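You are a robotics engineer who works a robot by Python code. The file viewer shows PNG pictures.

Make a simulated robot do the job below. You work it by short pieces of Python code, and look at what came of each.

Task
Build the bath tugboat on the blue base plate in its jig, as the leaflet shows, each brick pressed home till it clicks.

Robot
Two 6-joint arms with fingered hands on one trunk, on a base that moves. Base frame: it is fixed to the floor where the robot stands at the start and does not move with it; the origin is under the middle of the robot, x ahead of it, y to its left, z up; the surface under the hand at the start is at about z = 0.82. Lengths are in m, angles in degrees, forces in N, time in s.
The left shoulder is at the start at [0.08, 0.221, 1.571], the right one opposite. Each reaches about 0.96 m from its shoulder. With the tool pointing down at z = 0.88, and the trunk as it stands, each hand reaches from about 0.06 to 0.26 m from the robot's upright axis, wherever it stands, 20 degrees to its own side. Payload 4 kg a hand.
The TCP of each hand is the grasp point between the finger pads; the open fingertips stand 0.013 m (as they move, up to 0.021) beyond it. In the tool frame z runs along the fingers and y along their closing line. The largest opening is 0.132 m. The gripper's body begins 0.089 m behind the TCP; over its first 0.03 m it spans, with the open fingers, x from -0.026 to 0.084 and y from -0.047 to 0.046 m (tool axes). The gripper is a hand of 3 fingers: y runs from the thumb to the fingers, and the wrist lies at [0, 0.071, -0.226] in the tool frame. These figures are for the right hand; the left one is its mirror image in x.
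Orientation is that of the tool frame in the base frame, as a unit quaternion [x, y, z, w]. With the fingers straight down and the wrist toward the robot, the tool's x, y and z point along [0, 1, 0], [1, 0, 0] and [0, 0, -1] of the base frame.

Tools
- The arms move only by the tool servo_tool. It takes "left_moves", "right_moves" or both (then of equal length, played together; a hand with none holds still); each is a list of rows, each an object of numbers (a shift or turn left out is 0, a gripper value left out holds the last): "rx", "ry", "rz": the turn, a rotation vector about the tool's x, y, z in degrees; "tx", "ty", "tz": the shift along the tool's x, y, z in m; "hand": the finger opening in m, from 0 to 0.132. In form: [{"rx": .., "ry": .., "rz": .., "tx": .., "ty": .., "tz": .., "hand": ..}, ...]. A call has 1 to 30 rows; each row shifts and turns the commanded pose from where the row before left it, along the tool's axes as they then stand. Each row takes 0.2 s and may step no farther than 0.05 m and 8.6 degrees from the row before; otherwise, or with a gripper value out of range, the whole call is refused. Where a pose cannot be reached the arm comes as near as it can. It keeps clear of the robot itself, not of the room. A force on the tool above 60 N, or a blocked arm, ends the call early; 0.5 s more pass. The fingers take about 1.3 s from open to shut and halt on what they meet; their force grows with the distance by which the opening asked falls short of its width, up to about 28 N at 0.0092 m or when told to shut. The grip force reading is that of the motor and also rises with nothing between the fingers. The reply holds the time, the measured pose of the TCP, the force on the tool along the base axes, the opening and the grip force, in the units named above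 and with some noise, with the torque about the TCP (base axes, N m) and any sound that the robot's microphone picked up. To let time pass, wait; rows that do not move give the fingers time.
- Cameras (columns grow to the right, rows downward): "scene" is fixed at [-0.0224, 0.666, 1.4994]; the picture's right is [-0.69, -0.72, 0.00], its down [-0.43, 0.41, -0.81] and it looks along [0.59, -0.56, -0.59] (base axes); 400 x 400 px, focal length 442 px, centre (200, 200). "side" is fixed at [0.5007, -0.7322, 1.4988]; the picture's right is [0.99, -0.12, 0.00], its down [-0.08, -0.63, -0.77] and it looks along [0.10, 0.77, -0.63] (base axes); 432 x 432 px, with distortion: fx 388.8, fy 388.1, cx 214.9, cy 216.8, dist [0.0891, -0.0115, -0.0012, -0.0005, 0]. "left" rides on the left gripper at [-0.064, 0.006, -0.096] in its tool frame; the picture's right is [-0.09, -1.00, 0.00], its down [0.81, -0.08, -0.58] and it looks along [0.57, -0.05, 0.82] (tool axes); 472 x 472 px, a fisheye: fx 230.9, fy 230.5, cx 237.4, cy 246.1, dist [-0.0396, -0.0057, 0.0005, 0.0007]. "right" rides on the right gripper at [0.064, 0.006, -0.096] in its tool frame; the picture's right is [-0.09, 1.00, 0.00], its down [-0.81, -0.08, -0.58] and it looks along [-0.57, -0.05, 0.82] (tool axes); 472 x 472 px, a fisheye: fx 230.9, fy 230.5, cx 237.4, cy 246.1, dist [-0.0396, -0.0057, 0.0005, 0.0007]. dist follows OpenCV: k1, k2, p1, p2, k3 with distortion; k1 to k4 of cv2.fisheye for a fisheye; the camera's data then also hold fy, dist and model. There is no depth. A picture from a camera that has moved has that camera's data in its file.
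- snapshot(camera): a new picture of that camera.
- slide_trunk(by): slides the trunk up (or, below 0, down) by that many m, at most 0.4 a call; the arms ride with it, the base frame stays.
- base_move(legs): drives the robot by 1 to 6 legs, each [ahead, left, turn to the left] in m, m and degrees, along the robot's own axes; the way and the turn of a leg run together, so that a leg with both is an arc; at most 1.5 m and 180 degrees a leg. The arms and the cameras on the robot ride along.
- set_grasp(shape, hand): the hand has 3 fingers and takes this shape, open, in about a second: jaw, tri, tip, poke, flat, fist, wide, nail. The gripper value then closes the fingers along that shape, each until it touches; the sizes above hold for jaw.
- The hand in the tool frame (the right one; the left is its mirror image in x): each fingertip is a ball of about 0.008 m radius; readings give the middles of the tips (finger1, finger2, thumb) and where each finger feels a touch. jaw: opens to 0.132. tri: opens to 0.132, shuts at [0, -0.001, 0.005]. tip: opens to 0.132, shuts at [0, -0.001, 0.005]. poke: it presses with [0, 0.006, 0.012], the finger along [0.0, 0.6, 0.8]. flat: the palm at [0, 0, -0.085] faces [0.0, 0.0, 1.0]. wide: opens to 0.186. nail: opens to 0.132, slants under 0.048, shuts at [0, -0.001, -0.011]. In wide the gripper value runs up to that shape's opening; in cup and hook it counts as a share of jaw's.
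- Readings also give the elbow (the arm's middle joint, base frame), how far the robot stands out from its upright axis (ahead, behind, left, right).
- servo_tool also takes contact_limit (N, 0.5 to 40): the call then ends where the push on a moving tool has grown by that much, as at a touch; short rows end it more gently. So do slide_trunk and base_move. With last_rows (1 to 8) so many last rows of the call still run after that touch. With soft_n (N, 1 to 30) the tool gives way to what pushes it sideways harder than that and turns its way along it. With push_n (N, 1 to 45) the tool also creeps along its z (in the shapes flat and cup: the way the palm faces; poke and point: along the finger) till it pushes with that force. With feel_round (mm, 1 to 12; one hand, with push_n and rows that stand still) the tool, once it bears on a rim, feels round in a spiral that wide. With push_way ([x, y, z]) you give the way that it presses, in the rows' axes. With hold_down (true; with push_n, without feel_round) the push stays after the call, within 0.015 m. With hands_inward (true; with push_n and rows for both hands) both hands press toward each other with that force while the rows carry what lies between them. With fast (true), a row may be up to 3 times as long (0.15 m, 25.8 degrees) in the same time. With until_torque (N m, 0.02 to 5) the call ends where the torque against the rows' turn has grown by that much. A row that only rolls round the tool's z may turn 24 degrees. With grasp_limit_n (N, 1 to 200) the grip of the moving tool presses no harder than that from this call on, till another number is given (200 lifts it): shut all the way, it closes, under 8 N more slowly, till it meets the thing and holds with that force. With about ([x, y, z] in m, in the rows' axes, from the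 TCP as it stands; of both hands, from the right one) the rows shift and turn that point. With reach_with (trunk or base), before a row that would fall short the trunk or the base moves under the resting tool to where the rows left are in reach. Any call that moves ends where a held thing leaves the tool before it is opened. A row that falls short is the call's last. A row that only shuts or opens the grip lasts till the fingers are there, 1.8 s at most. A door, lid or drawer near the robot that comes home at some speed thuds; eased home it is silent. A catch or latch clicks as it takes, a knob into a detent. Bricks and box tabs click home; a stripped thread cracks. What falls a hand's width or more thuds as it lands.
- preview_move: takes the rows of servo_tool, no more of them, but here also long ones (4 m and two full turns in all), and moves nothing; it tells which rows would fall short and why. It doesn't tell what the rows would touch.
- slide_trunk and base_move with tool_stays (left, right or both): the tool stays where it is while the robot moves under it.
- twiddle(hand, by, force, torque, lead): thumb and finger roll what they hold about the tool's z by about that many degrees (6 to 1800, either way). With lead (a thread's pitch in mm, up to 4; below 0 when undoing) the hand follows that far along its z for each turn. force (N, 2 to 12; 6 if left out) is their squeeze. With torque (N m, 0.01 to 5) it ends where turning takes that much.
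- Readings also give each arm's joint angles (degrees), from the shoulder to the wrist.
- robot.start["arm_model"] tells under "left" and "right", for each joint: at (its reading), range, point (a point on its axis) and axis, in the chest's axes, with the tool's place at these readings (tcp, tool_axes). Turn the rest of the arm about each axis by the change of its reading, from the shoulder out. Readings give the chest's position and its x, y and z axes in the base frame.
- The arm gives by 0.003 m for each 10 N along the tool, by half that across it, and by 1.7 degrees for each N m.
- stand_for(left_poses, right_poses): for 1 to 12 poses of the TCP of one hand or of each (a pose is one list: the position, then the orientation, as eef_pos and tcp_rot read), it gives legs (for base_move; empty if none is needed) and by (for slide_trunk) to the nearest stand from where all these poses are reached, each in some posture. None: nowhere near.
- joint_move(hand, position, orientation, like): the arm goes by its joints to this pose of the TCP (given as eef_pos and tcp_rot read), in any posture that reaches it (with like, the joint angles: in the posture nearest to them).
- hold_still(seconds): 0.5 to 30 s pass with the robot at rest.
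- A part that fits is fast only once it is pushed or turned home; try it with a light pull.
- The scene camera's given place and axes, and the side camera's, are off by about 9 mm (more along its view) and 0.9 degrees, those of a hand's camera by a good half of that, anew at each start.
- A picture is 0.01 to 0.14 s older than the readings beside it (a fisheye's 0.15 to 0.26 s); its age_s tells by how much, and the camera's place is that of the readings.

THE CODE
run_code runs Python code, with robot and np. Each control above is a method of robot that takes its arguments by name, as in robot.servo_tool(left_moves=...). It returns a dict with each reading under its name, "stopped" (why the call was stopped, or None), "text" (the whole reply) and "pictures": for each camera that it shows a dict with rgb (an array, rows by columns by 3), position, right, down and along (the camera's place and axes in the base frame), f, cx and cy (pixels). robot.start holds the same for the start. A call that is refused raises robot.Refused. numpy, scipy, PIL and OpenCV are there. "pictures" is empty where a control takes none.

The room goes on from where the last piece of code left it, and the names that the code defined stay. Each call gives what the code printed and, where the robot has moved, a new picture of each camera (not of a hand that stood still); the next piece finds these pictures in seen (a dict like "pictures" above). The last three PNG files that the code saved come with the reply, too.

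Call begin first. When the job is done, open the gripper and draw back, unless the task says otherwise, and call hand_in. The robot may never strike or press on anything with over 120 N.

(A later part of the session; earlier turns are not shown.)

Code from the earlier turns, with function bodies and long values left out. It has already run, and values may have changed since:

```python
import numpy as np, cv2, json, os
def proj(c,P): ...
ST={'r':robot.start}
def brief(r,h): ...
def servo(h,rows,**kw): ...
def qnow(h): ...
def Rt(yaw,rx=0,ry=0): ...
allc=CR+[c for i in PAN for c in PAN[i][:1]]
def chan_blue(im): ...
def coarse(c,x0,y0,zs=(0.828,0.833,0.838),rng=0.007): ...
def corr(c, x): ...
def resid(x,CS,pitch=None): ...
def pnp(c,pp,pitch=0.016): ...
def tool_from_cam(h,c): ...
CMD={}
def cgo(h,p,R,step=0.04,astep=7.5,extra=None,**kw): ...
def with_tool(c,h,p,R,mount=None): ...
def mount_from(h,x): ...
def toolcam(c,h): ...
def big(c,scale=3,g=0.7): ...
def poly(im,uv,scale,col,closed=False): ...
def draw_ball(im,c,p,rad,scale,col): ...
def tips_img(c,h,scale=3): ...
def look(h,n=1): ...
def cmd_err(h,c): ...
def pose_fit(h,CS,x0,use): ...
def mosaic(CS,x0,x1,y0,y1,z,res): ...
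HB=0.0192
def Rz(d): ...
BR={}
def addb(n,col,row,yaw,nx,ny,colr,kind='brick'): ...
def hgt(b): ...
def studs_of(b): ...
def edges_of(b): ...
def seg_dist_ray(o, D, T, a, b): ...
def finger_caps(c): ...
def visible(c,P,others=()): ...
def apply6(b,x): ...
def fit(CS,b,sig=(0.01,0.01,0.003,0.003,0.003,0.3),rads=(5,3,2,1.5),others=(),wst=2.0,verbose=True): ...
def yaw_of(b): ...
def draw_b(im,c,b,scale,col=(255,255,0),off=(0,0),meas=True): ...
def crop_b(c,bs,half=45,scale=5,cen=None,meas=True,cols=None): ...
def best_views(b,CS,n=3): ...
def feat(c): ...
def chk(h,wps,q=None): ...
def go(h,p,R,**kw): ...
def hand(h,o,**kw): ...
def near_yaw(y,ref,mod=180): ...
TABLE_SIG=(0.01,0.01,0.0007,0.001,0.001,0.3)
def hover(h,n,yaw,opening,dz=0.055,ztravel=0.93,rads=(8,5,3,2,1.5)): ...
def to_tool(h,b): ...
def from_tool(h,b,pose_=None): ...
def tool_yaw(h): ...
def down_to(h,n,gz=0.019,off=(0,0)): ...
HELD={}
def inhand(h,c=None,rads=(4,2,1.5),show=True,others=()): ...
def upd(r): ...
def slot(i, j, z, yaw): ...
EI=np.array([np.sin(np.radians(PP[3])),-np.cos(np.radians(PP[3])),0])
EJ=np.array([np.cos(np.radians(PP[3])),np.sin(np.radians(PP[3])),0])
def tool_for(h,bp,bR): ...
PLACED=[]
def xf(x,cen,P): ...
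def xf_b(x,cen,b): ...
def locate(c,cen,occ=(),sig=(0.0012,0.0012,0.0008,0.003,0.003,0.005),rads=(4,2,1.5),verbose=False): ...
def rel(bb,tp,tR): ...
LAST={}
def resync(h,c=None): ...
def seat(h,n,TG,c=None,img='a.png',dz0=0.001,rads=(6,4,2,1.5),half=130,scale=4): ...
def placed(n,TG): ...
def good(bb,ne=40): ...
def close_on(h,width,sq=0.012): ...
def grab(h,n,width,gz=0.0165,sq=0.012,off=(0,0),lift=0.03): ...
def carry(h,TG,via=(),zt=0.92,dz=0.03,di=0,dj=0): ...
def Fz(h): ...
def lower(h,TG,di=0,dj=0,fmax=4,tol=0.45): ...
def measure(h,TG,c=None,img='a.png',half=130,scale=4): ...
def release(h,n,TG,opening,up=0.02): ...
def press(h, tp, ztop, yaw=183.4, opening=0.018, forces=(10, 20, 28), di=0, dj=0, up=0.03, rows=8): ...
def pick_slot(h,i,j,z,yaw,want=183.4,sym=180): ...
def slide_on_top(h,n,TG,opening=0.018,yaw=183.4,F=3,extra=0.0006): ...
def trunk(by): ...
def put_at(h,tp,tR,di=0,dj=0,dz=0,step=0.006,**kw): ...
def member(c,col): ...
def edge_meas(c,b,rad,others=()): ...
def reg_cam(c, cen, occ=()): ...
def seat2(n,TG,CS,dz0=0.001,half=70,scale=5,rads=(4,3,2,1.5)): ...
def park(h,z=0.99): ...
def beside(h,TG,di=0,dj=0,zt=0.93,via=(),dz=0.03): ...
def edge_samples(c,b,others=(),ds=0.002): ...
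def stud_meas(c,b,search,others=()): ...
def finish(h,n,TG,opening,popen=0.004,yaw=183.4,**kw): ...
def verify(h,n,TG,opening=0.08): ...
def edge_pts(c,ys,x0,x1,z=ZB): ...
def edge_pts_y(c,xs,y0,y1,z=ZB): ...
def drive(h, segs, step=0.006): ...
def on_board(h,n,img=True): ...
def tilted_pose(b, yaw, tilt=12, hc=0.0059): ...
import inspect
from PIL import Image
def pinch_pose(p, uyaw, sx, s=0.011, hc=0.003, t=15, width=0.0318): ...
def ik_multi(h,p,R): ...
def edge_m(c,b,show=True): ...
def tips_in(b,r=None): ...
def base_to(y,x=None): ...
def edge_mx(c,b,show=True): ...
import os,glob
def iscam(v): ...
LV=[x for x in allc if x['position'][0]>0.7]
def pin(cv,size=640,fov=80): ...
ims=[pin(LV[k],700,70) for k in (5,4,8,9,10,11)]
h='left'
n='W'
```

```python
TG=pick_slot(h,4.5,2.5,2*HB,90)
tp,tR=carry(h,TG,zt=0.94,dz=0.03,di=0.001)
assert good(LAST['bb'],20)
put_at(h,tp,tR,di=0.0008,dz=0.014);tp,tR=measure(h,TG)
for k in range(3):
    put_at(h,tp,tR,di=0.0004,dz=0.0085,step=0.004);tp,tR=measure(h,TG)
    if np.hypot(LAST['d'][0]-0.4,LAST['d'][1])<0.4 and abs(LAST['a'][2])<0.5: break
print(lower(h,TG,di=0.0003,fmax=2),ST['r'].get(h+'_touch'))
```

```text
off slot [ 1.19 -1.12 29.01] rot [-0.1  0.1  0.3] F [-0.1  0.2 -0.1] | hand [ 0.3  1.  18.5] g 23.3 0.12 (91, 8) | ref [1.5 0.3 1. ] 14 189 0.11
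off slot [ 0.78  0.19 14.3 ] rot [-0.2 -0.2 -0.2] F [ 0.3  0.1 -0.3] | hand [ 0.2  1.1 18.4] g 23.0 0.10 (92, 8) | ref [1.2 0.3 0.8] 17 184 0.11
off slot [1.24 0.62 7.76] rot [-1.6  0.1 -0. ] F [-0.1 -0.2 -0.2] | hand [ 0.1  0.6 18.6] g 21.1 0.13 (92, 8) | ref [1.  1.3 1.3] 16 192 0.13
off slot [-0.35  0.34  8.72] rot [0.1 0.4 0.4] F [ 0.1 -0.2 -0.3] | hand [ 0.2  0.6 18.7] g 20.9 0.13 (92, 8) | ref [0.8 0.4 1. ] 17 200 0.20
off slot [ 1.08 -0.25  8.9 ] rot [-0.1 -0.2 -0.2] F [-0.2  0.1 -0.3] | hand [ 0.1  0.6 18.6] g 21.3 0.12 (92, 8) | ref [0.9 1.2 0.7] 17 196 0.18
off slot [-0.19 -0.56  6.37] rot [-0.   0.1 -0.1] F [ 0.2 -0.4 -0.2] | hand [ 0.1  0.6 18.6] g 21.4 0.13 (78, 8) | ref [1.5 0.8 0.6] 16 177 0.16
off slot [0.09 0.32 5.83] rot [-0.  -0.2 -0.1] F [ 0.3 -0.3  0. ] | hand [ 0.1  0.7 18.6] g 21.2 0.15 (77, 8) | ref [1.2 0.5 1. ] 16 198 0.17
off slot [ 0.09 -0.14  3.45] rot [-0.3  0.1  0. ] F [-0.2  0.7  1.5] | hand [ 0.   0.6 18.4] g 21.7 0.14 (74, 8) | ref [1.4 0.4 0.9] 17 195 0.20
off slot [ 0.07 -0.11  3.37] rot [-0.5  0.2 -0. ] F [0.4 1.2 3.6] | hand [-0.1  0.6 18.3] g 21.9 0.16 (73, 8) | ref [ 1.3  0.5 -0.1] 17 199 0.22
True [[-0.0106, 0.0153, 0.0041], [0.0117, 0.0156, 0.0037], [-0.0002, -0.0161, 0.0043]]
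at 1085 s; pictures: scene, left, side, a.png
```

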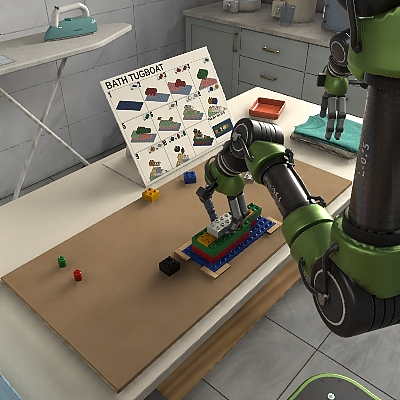

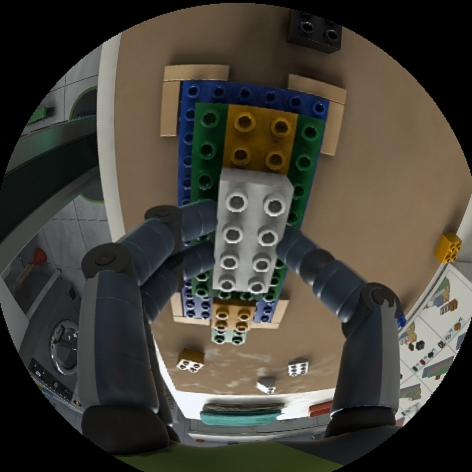

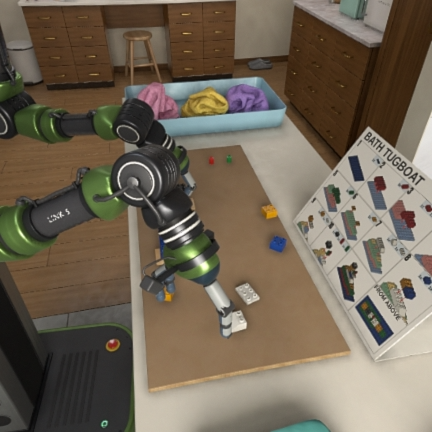

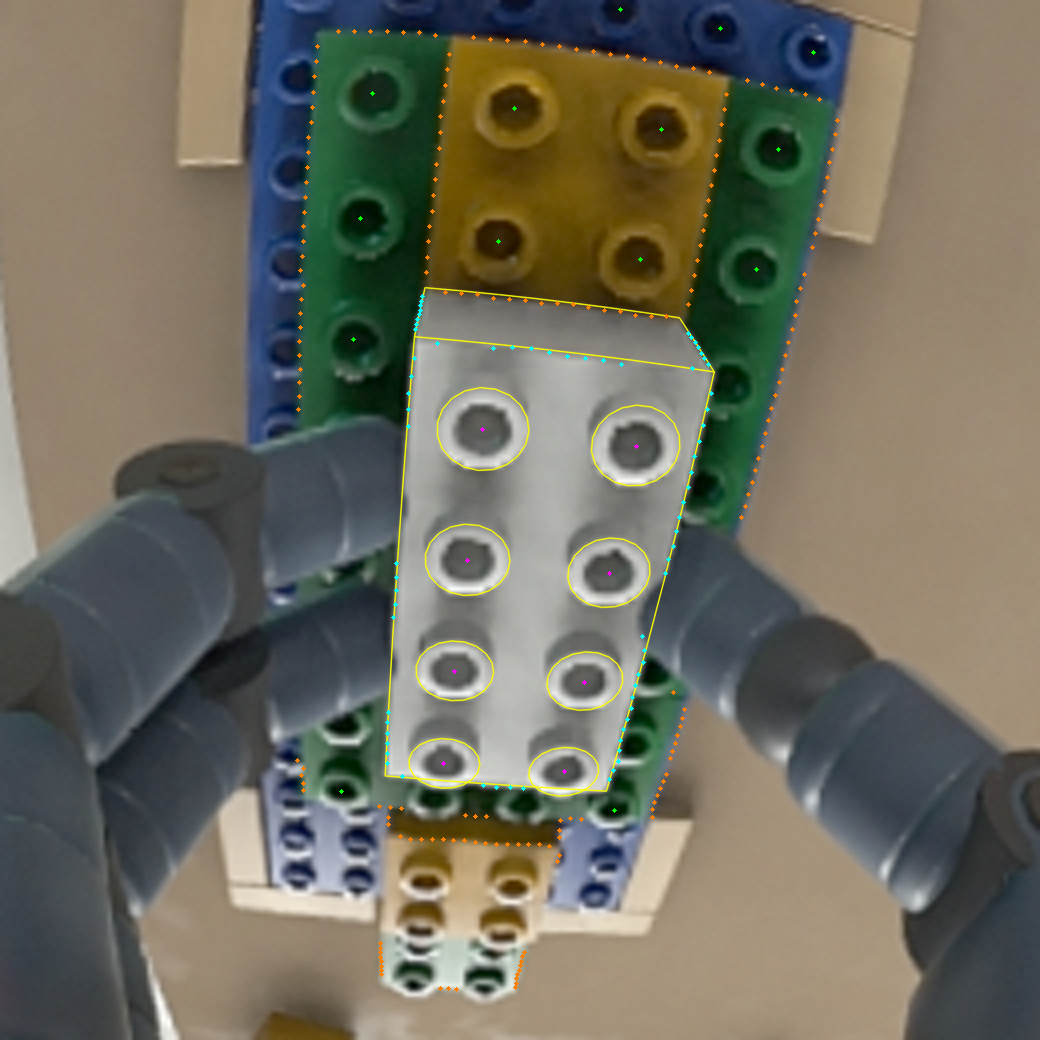

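```python
finish(h,n,TG,0.046,forces=(12,22,32))
print([b['n'] for b in PLACED])
```

```text
t=1086.5 left p=[0.4971 0.0922 0.8971] yaw=-176.3 z=[-0.0001  0.0028 -1.    ] F=[0.1, 0.8, 1.2] T=[-0.03, 0.02, -0.05] open=0.0463 g=0.1 stop=None
W off slot (i,j,z) mm [0.11 0.06 3.95] rot [-0.08  0.22 -0.04] res 0.14 (93, 8) | ref [0.8 0.2 0.9] 28 246 0.13
t=1094.9 left p=[0.498  0.092  0.9176] yaw=-176.6 z=[ 0.0041  0.0044 -1.    ] F=[0.2, 2.1, 10.1] T=[0.07, -0.03, 0.04] open=0.003 g=0.1 stop=None
   [heard] click
t=1096.8 left p=[0.4961 0.0917 0.9147] yaw=-176.6 z=[ 0.007   0.0016 -1.    ] F=[-2.3, 3.9, 22.6] T=[0.1, 0.04, 0.04] open=0.0047 g=0.0 stop=None
CLICK
W off slot (i,j,z) mm [0.11 0.03 0.16] rot [-0.04 -0.23 -0.05] res 0.09 (96, 8) | ref [ 1.6  1.2 -0. ] 37 299 0.13
home
['Ra', 'Rb', 'Rc', 'Rd', 'R3', 'Ga', 'Gb', 'Ge', 'Gd', 'Gc', 'Pb', 'Pa', 'W']
at 1100 s; pictures: scene, left, side, a.png
```

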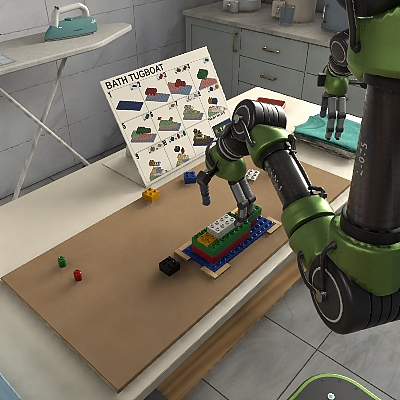

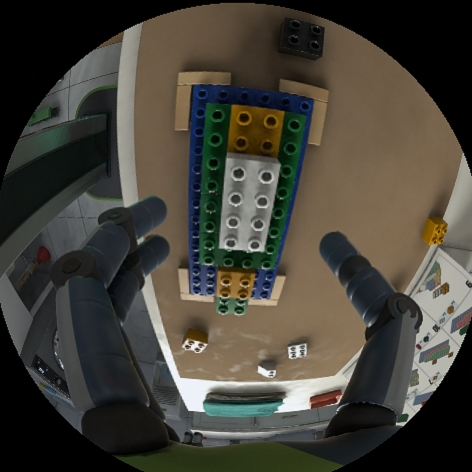

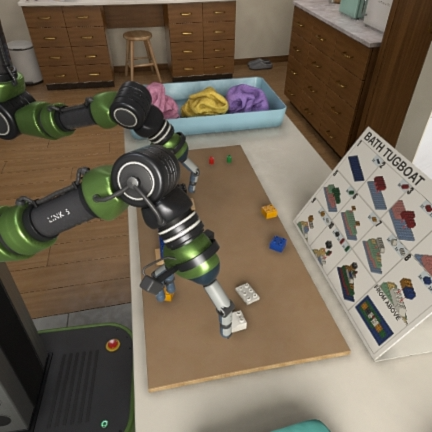

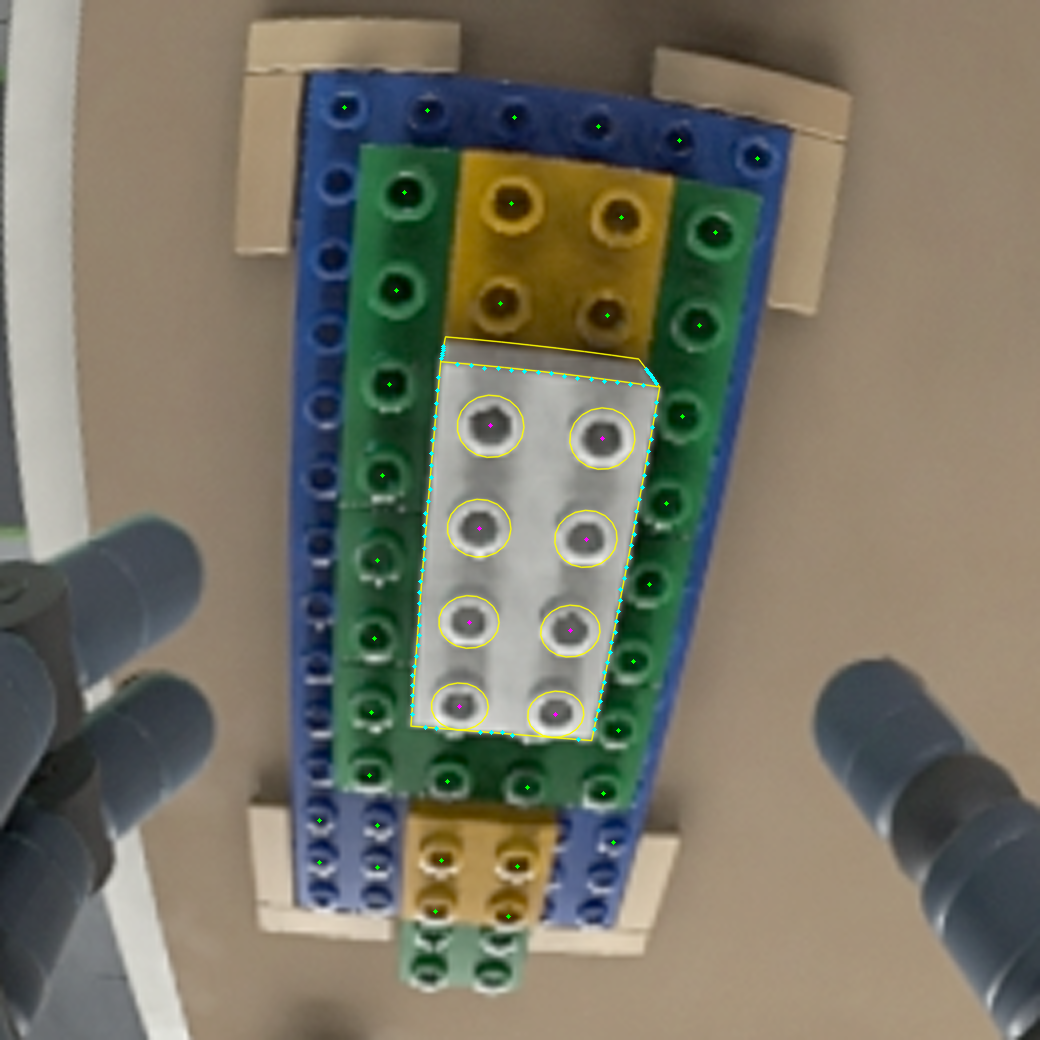

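```python
park('left')
h='right';n='S'
c=hover(h,n,114.8,0.044,dz=0.06,ztravel=0.95)
```

```text
cmd err (array([-3.7, -0.3, -0.5]), array([-0.1 ,  0.18,  0.08]))
S [ 0.6085 -0.2541  0.8323] yaw 11.3 up [0. 0.] res 0.24 (64, 0)
at 1107 s; pictures: scene, right, left, side, a.png
```

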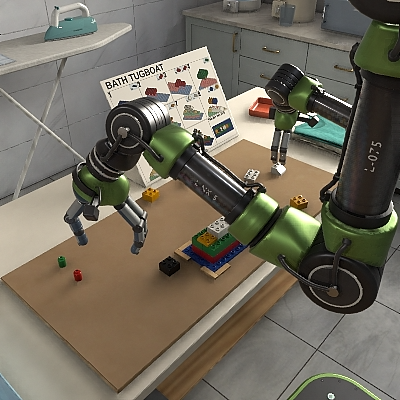

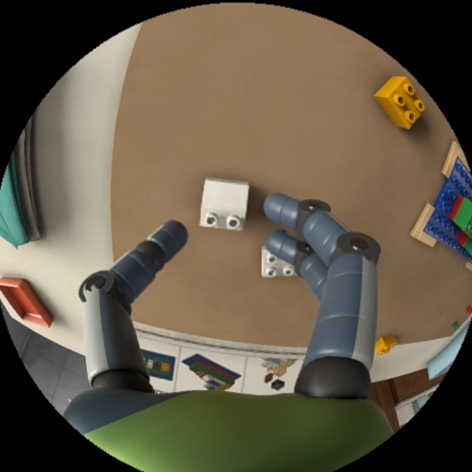

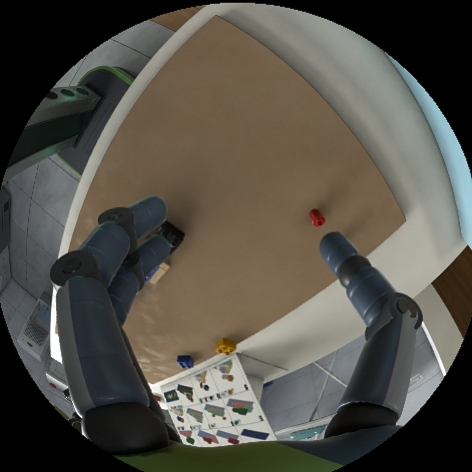

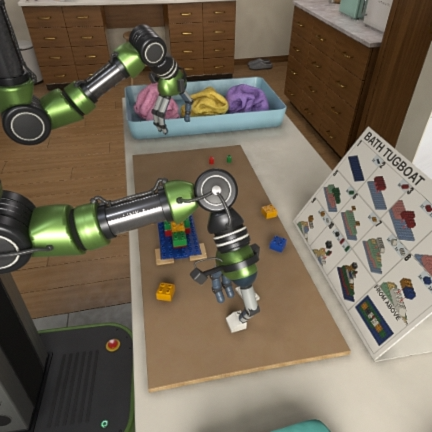

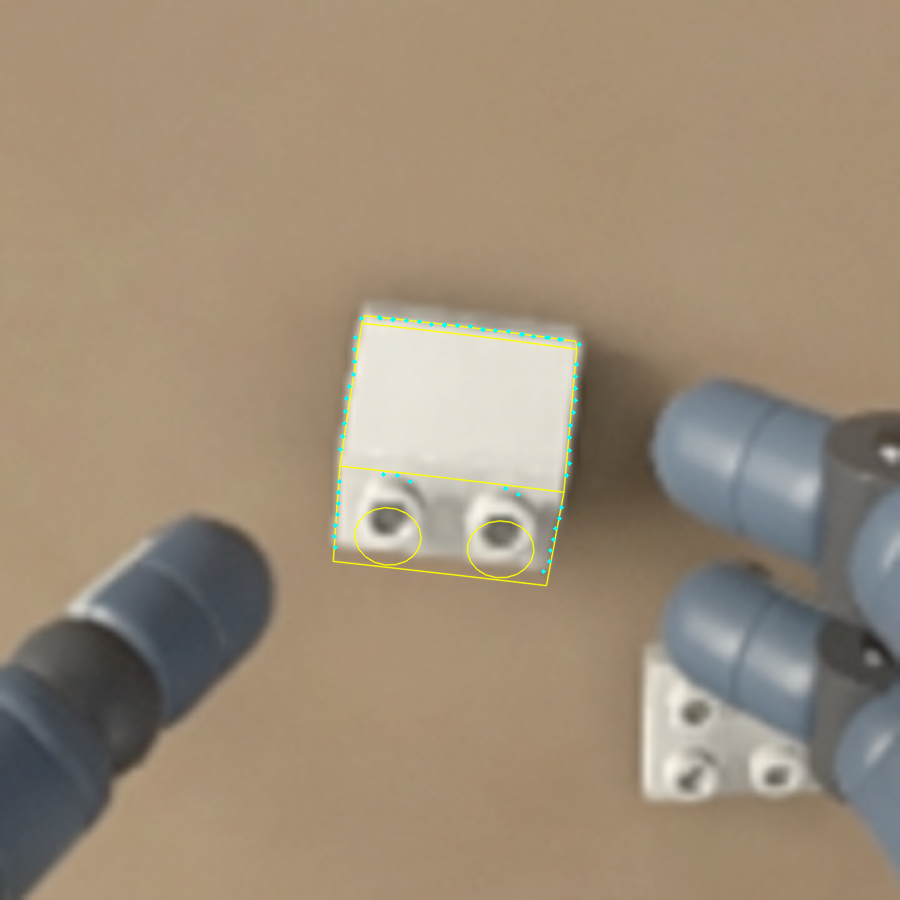

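```python
resync(h);c=look(h,2);print(cmd_err(h,c))
src=inspect.getsource(fit);print(src)
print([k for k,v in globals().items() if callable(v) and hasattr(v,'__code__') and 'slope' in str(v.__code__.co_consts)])
b0=dict(BR[n]);b0['p']=b0['p']+[-0.0065,-0.0005,-0.002]
bb=fit([c],b0,TABLE_SIG,rads=(3,2,1.5));Image.fromarray(crop_b(c,[bb],50,9)).save('a.png')
```

```text
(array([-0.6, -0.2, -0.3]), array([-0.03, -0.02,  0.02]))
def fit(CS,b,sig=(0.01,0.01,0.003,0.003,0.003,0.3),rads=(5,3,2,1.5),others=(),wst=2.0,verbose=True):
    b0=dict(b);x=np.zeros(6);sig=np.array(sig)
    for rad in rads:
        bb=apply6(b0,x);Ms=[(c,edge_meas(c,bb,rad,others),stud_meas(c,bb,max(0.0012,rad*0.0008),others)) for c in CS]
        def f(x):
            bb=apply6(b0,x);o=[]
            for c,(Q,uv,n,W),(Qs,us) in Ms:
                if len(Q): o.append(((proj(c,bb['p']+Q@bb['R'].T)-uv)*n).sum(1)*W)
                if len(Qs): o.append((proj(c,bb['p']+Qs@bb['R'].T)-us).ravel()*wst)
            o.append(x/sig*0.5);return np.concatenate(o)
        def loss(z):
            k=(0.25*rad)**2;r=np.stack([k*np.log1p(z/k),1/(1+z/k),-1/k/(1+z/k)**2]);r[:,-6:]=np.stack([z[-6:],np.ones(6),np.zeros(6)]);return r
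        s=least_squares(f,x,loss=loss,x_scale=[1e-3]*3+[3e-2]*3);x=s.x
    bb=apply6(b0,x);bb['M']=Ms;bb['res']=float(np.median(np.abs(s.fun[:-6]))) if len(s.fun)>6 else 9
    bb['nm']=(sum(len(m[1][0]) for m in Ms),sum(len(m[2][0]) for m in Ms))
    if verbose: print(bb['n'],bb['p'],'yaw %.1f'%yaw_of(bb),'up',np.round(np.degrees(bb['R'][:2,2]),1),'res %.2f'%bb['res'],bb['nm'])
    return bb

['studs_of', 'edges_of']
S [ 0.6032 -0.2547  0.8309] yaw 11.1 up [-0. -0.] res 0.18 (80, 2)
at 1108 s; pictures: scene, side, a.png
```

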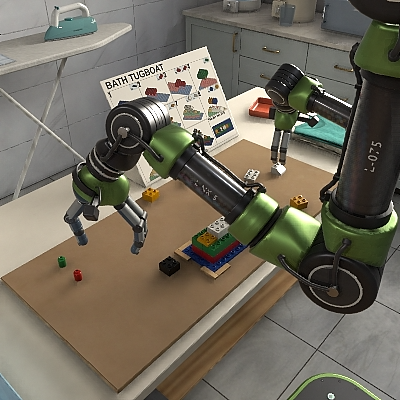

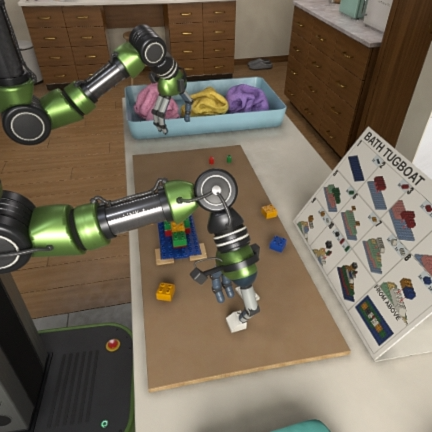

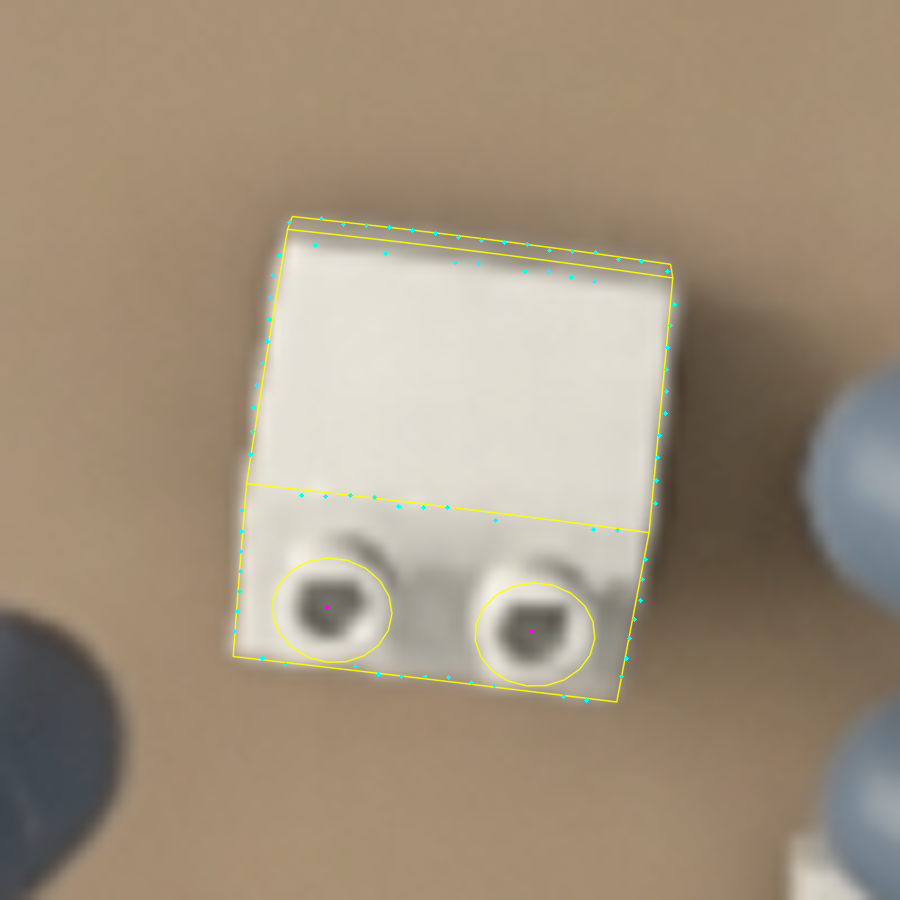

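```python
exec(inspect.getsource(edges_of).replace('0.0034','0.0064'))
b=fit([c],bb,TABLE_SIG,rads=(3,2,1.5));BR[n]=b
pp,RR=pinch_pose(b['p'],yaw_of(b)+180,1,s=-0.004,hc=0.014,t=20)
go(h,pp+[0,0,0.035],RR,extra={'hand':0.042})
c=look(h);b=fit([c],b,TABLE_SIG,rads=(4,3,2,1.5));BR[n]=b;print(tips_in(b))
pp,RR=pinch_pose(b['p'],yaw_of(b)+180,1,s=-0.004,hc=0.014,t=20)
go(h,[pp[0],pp[1],CMD[h][0][2]],RR);r=go(h,pp,RR,step=0.007);brief(r,h)
c=look(h);b=fit([c],b,TABLE_SIG,rads=(4,3,2,1.5));BR[n]=b;print(tips_in(b),ST['r'].get(h+'_touch'))
Image.fromarray(crop_b(c,[b],90,5)).save('a.png')
```

```text
S [ 0.6032 -0.2548  0.8309] yaw 11.3 up [-0. -0.] res 0.10 (87, 2)
S [ 0.6023 -0.2548  0.8314] yaw 11.1 up [-0. -0.] res 0.21 (74, 2)
[[-18.4  24.3  56.6]
 [  2.9  30.7  49. ]
 [  6.7 -30.   47.7]]
t=1112.0 right p=[ 0.6046 -0.2545  0.8505] yaw=114.0 z=[-0.344  -0.0403 -0.9381] F=[0.2, -0.3, 1.5] T=[-0.06, 0.02, -0.05] open=0.0427 g=0.0 stop=None
S [ 0.6017 -0.2546  0.8319] yaw 11.1 up [-0. -0.] res 0.25 (72, 2)
[[-18.9  24.1  21.7]
 [  2.4  30.5  14.1]
 [  6.2 -30.2  12.8]] [None, None, [-0.0055, -0.0318, 0.0139]]
at 1113 s; pictures: scene, right, side, a.png
```

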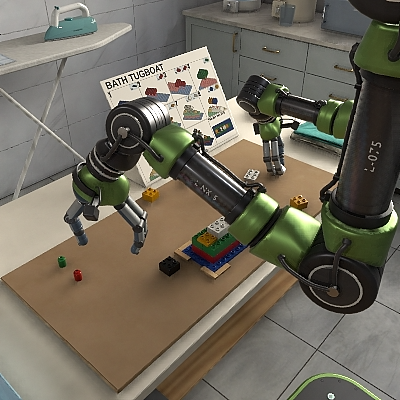

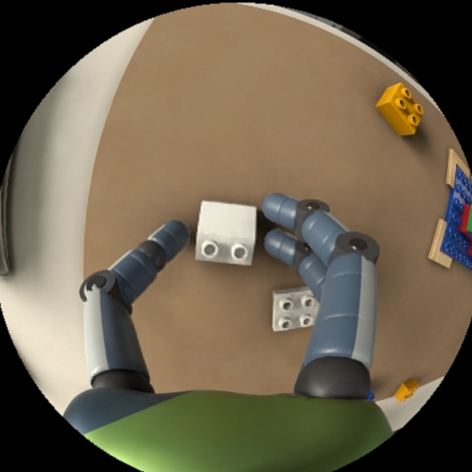

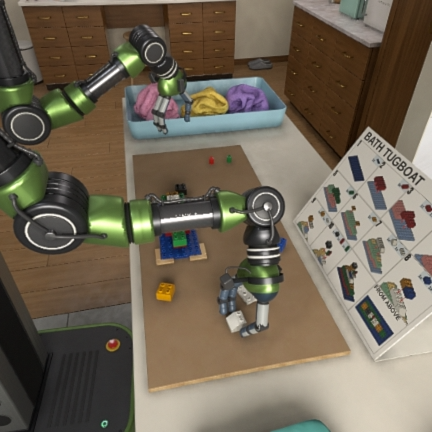

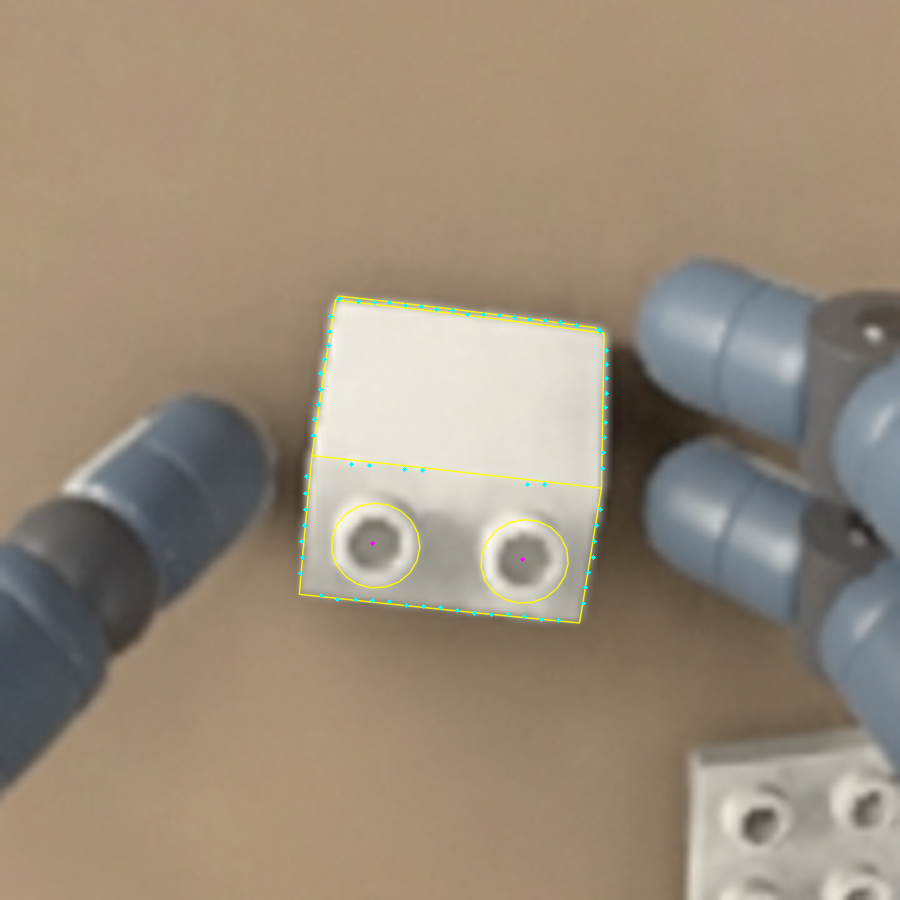

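```python
go(h,CMD[h][0]+[0,0,0.0015],CMD[h][1])
c=look(h);b=fit([c],b,TABLE_SIG,rads=(3,2,1.5));BR[n]=b;HELD[h]=to_tool(h,b);print(tips_in(b))
for o in (0.033,0.028,0.024,0.020):
    r=servo(h,[{'hand':o},{},{}]);print(o,r['stopped'],r[h+'_opening'],r[h+'_grip_force'],r[h+'_mean force'],r.get(h+'_touch'))
r=cgo(h,CMD[h][0]+[0,0,0.008],CMD[h][1],step=0.003);print(r['stopped'],r[h+'_opening'],r[h+'_grip_force'],r[h+'_force'],r.get(h+'_touch'))
c,bb=inhand(h,rads=(6,4,2,1.5));print(tips_in(bb),np.degrees(bb['R'][:2,2]))
Image.fromarray(crop_b(c,[bb],90,5)).save('a.png')
```

```text
S [ 0.6019 -0.2549  0.8324] yaw 11.1 up [-0. -0.] res 0.26 (73, 2)
[[-19.   24.4  22.7]
 [  2.3  30.8  15.1]
 [  5.9 -30.9  13.7]]
0.033 None 0.0319 0.0 [-0.33, 0.12, 0.3] None
0.028 None 0.0281 0.0 [0.09, -0.02, 0.02] [None, [-0.0095, 0.0159, 0.0054], None]
0.024 None 0.025 4.0 [-0.04, -0.04, -0.19] [None, [-0.0097, 0.017, 0.005], [-0.0022, -0.0146, 0.0046]]
0.02 None 0.0225 9.4 [-0.02, 0.13, -0.09] [None, [-0.0105, 0.0178, 0.0055], [-0.0015, -0.0114, 0.0037]]
None 0.023 8.2 [-0.6, -0.6, -0.2] [None, [-0.0101, 0.0185, 0.0053], [-0.0011, -0.013, 0.0033]]
in hand S mm [-6.8  1.7 19.1] up [19.4  7. ] yaw -165.1 res 0.10 (43, 2) open 0.0225 g 9.8
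[[-13.8   4.3  21.7]
 [  3.7  21.6  13.3]
 [  4.4 -23.2  13.7]] [-0.715   0.3897]
at 1120 s; pictures: scene, right, side, a.png
```

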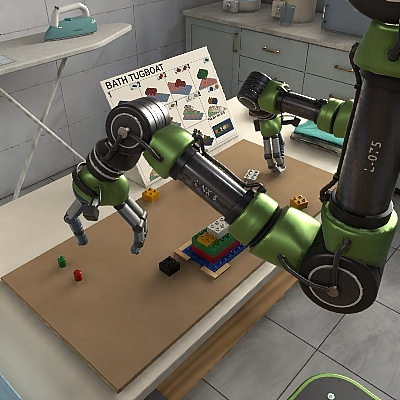

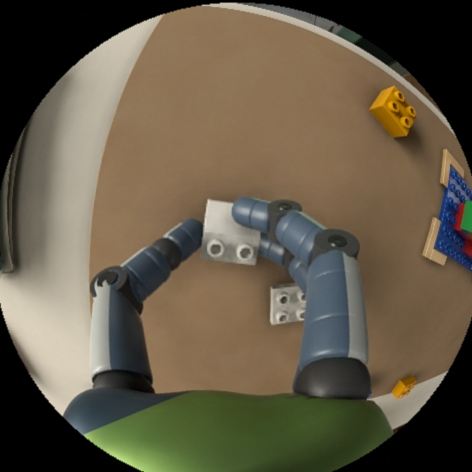

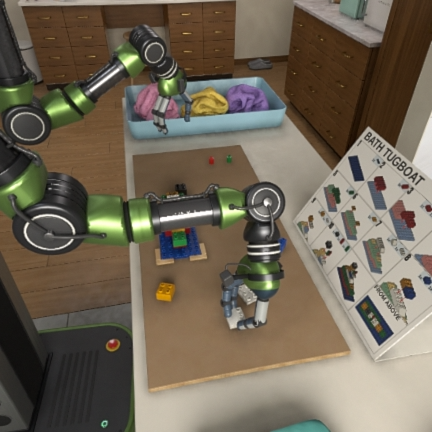

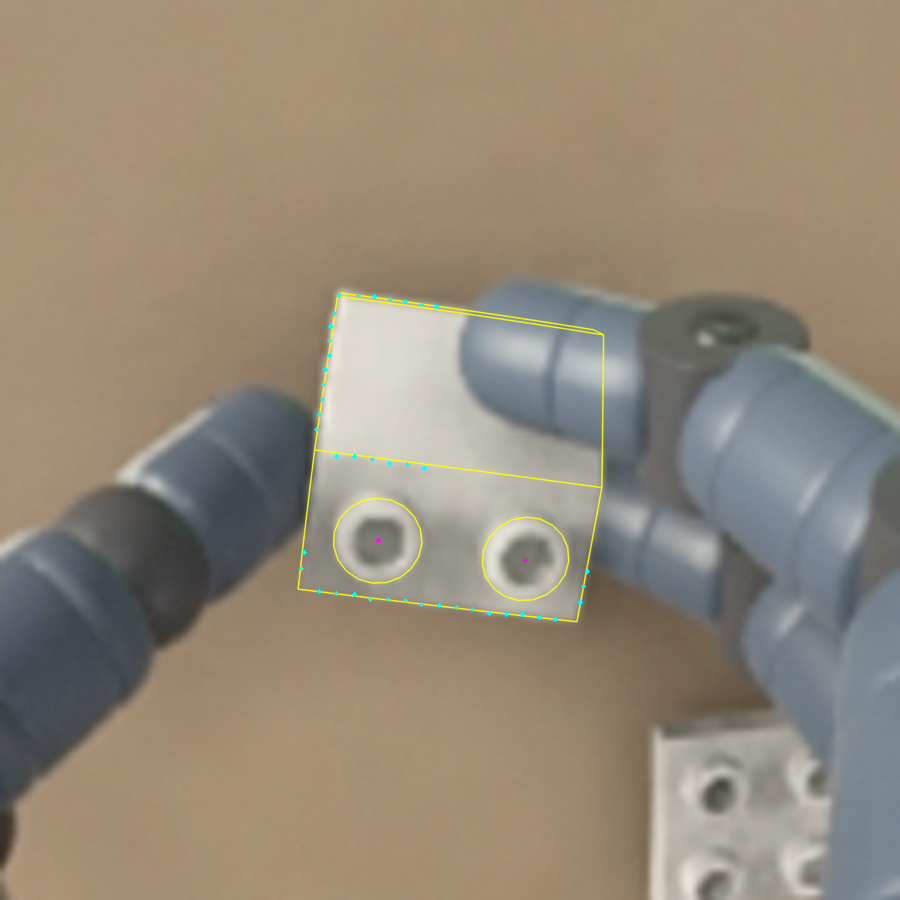

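```python
TG=slot(7.5,2.5,2*HB,90)
tp,tR=carry(h,TG,zt=0.95,dz=0.032,di=0.002)
assert good(LAST['bb'],20)
put_at(h,tp,tR,di=0.002,dz=0.026);tp,tR=measure(h,TG)
put_at(h,tp,tR,di=0.0015,dz=0.014);tp,tR=measure(h,TG);print(ST['r'].get(h+'_touch'))
```

```text
off slot [ 2.81  1.47 31.37] rot [-1.3 -0.7 -0.7] F [ 0.   0.2 -0.1] | hand [-6.6  1.9 18.8] g 7.9 0.12 (49, 2) | ref [-1.6  0.6  1. ] 40 281 0.15
off slot [ 1.54  0.14 25.83] rot [0.1 0.2 0.3] F [-0.2  0.1  0.1] | hand [-6.5  1.9 18.7] g 8.1 0.11 (50, 2) | ref [-1.7  0.1  1.3] 40 286 0.16
off slot [ 1.41 -0.49 13.55] rot [-0.1 -0.1 -0.1] F [ 0.2 -0.3  0. ] | hand [-6.6  1.9 18.8] g 7.9 0.11 (51, 2) | ref [-1.2  0.1  1.6] 42 285 0.18
[None, [-0.01, 0.0165, 0.0051], [-0.0017, -0.014, 0.0039]]
at 1131 s; pictures: scene, right, side, a.png
```

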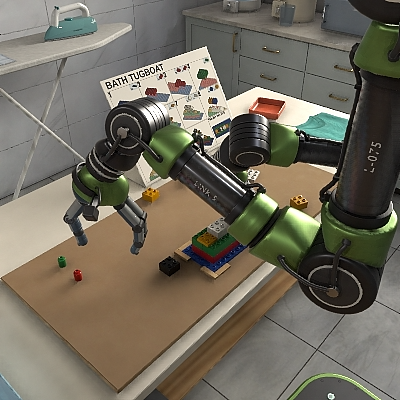

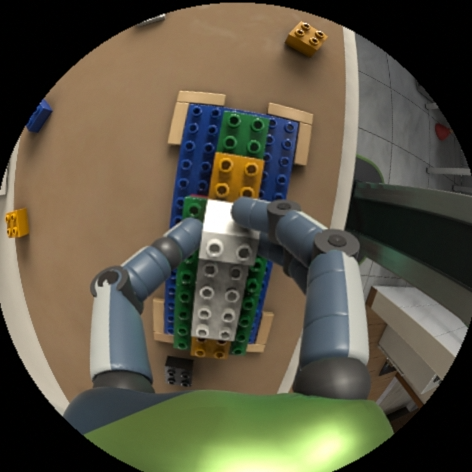

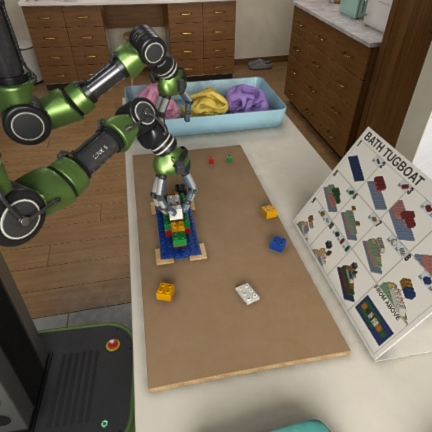

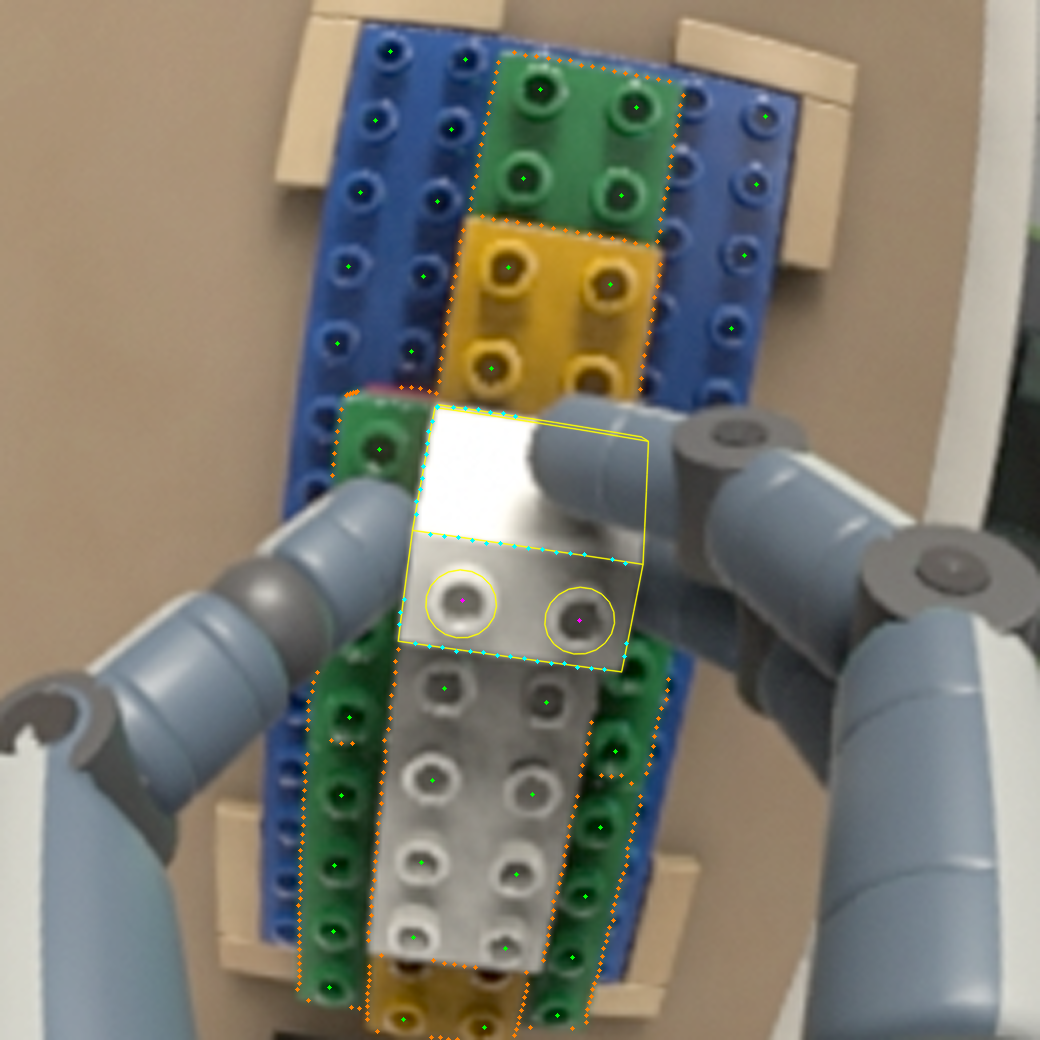

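```python
def creep(h,TG,di,dj,dz,n=4,tol=0.3,g=0.75):
    for k in range(n):
        d=LAST['d']
        go(h,CMD[h][0]-g*1e-3*((d[0]-di)*EI+(d[1]-dj)*EJ)-[0,0,(d[2]-dz)*1e-3*(1 if k==0 else 0.5)],Rz(-0.7*LAST['a'][2] if abs(LAST['a'][2])>0.4 else 0)@CMD[h][1],step=0.003);servo(h,[{},{}]);measure(h,TG)
        d=LAST['d']
        if np.hypot(d[0]-di,d[1]-dj)<tol or Fz(h)>2: break
creep(h,TG,0.0,0,9.0)
for k in range(5):
    d=LAST['d']
    go(h,CMD[h][0]-[0,0,0.0013]-0.5e-3*(d[0]*EI+d[1]*EJ),CMD[h][1]);servo(h,[{},{}]);measure(h,TG)
    if Fz(h)>1.2 or LAST['d'][2]<3.8 or np.abs(LAST['a'][:2]).max()>2.5: break
print(ST['r'].get(h+'_touch'))
```

```text
off slot [-0.07  0.47  9.25] rot [ 0.4  0.  -0.2] F [-0.3  0.1 -0. ] | hand [-6.7  1.8 19. ] g 8.3 0.10 (50, 2) | ref [-1.7 -0.3  1.2] 42 287 0.17
off slot [-0.03  0.47  9.26] rot [ 0.4  0.1 -0.3] F [-0.2  0.1 -0. ] | hand [-6.7  1.7 18.9] g 8.3 0.10 (50, 2) | ref [-2.  -0.3  1.1] 42 294 0.16
off slot [-0.28 -0.46  9.19] rot [ 0.2  0.1 -0.2] F [ 0.3  0.  -0.1] | hand [-6.7  1.8 18.9] g 7.3 0.10 (50, 2) | ref [-1.5 -0.5  1.1] 42 287 0.17
off slot [-0.25 -0.5   9.24] rot [ 0.1  0.1 -0.1] F [-0.2 -0.1 -0. ] | hand [-6.7  1.8 18.8] g 8.3 0.10 (51, 2) | ref [-1.1 -0.7  1. ] 42 293 0.18
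off slot [0.41 0.47 8.6 ] rot [ 2.8 -0.1  0.2] F [ 0.2 -0.3 -0.4] | hand [-6.3  1.8 18.5] g 10.8 0.10 (49, 2) | ref [-1.7 -0.4  0.7] 41 287 0.17
[None, [-0.0094, 0.018, 0.0052], [-0.0024, -0.0128, 0.004]]
at 1139 s; pictures: scene, right, side, a.png
```

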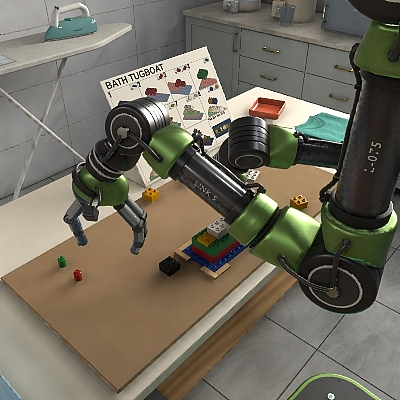

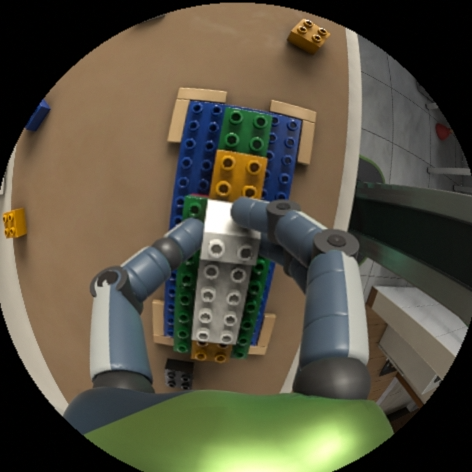

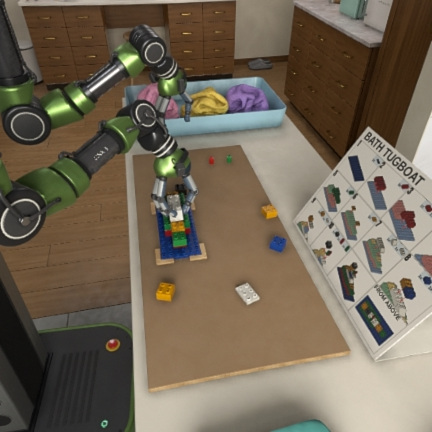

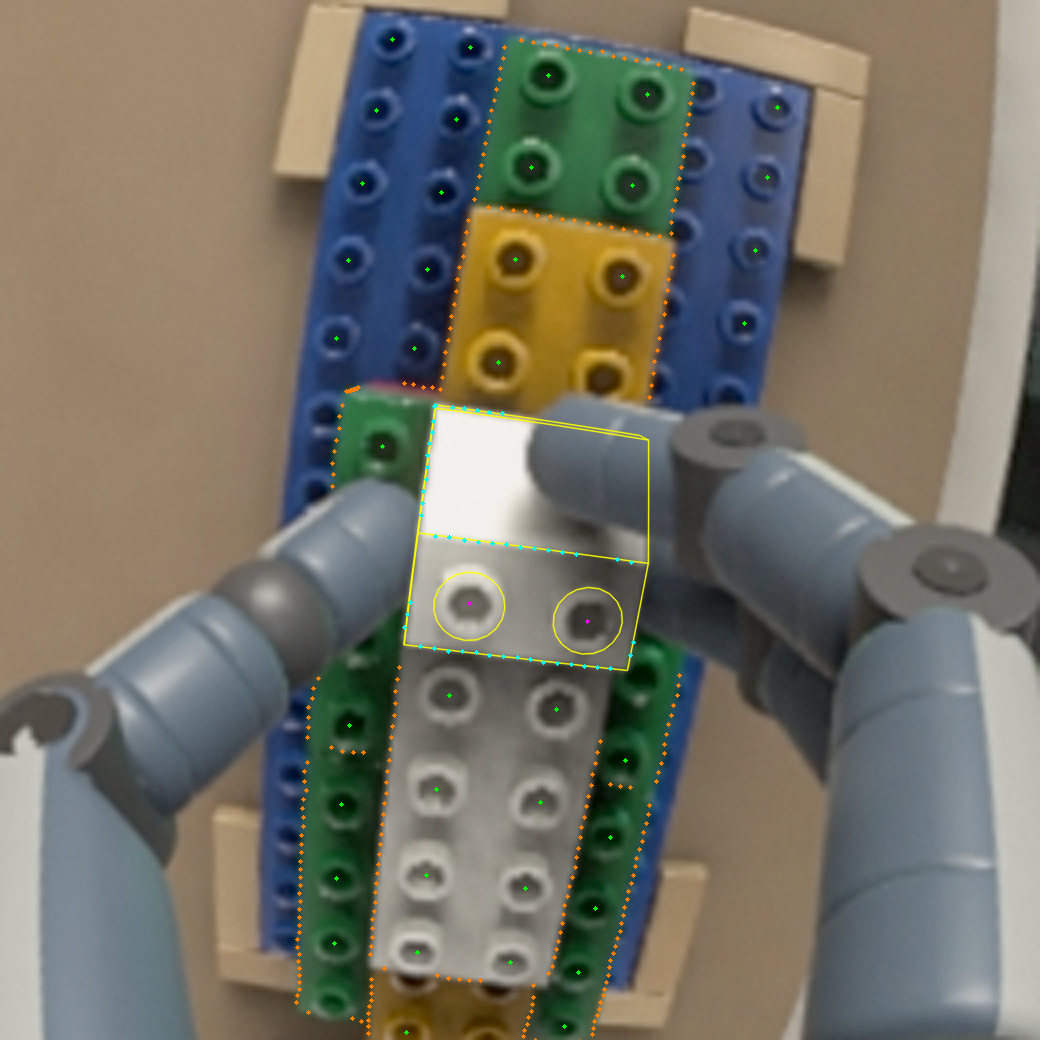

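```python
servo(h,[{},{}]);tp,tR=measure(h,TG)
put_at(h,tp,tR,di=-0.0001,dz=0.0085,step=0.003);servo(h,[{},{}]);tp,tR=measure(h,TG)
creep(h,TG,-0.1,0,7.8,n=2,tol=0.45,g=0.6)
for k in range(5):
    d=LAST['d']
    go(h,CMD[h][0]-[0,0,0.0013]-0.4e-3*((d[0]+0.1)*EI+d[1]*EJ),CMD[h][1]);servo(h,[{},{}]);measure(h,TG)
    if Fz(h)>1.2 or LAST['d'][2]<3.8 or np.abs(LAST['a'][:2]).max()>2.5: break
print(ST['r'].get(h+'_touch'))
```

```text
off slot [0.46 0.52 8.89] rot [ 2.6  0.3 -0.1] F [ 0.2  0.2 -0.2] | hand [-6.2  1.8 18.2] g 8.9 0.09 (50, 2) | ref [-1.7 -0.4  0.8] 41 291 0.18
off slot [-0.3   0.48  7.82] rot [-0.7  0.1 -0.3] F [ 0.   0.4 -0.1] | hand [-6.6  1.3 18.8] g 8.8 0.11 (48, 2) | ref [-1.9 -0.3  0.7] 38 251 0.17
off slot [0.24 0.09 6.51] rot [-1.3 -0.   0.3] F [-0.2 -0.1 -0.1] | hand [-6.8  1.1 19.3] g 7.1 0.11 (49, 2) | ref [-1.7  0.2  1.4] 37 286 0.16
off slot [0.31 0.84 6.92] rot [ 0.6 -0.  -0.4] F [-0.2  0.3  0.5] | hand [-6.1  0.8 18.5] g 6.6 0.14 (47, 2) | ref [-2.   0.1  0.6] 38 285 0.17
off slot [-0.76  0.14  4.4 ] rot [-0.1  0.9 -0.1] F [-0.3 -0.1 -0.2] | hand [-6.9  0.8 19.3] g 7.2 0.10 (50, 2) | ref [-1.8 -0.4  0.9] 38 292 0.18
off slot [-0.38 -0.12  3.8 ] rot [-1.2  0.7  0.5] F [0.9 0.6 2.5] | hand [-6.8  0.9 18.9] g 9.2 0.13 (48, 2) | ref [-1.7 -0.2  0.6] 38 294 0.19
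[None, [-0.0106, 0.0161, 0.0044], [-0.002, -0.0151, 0.0053]]
at 1149 s; pictures: scene, right, side, a.png
```

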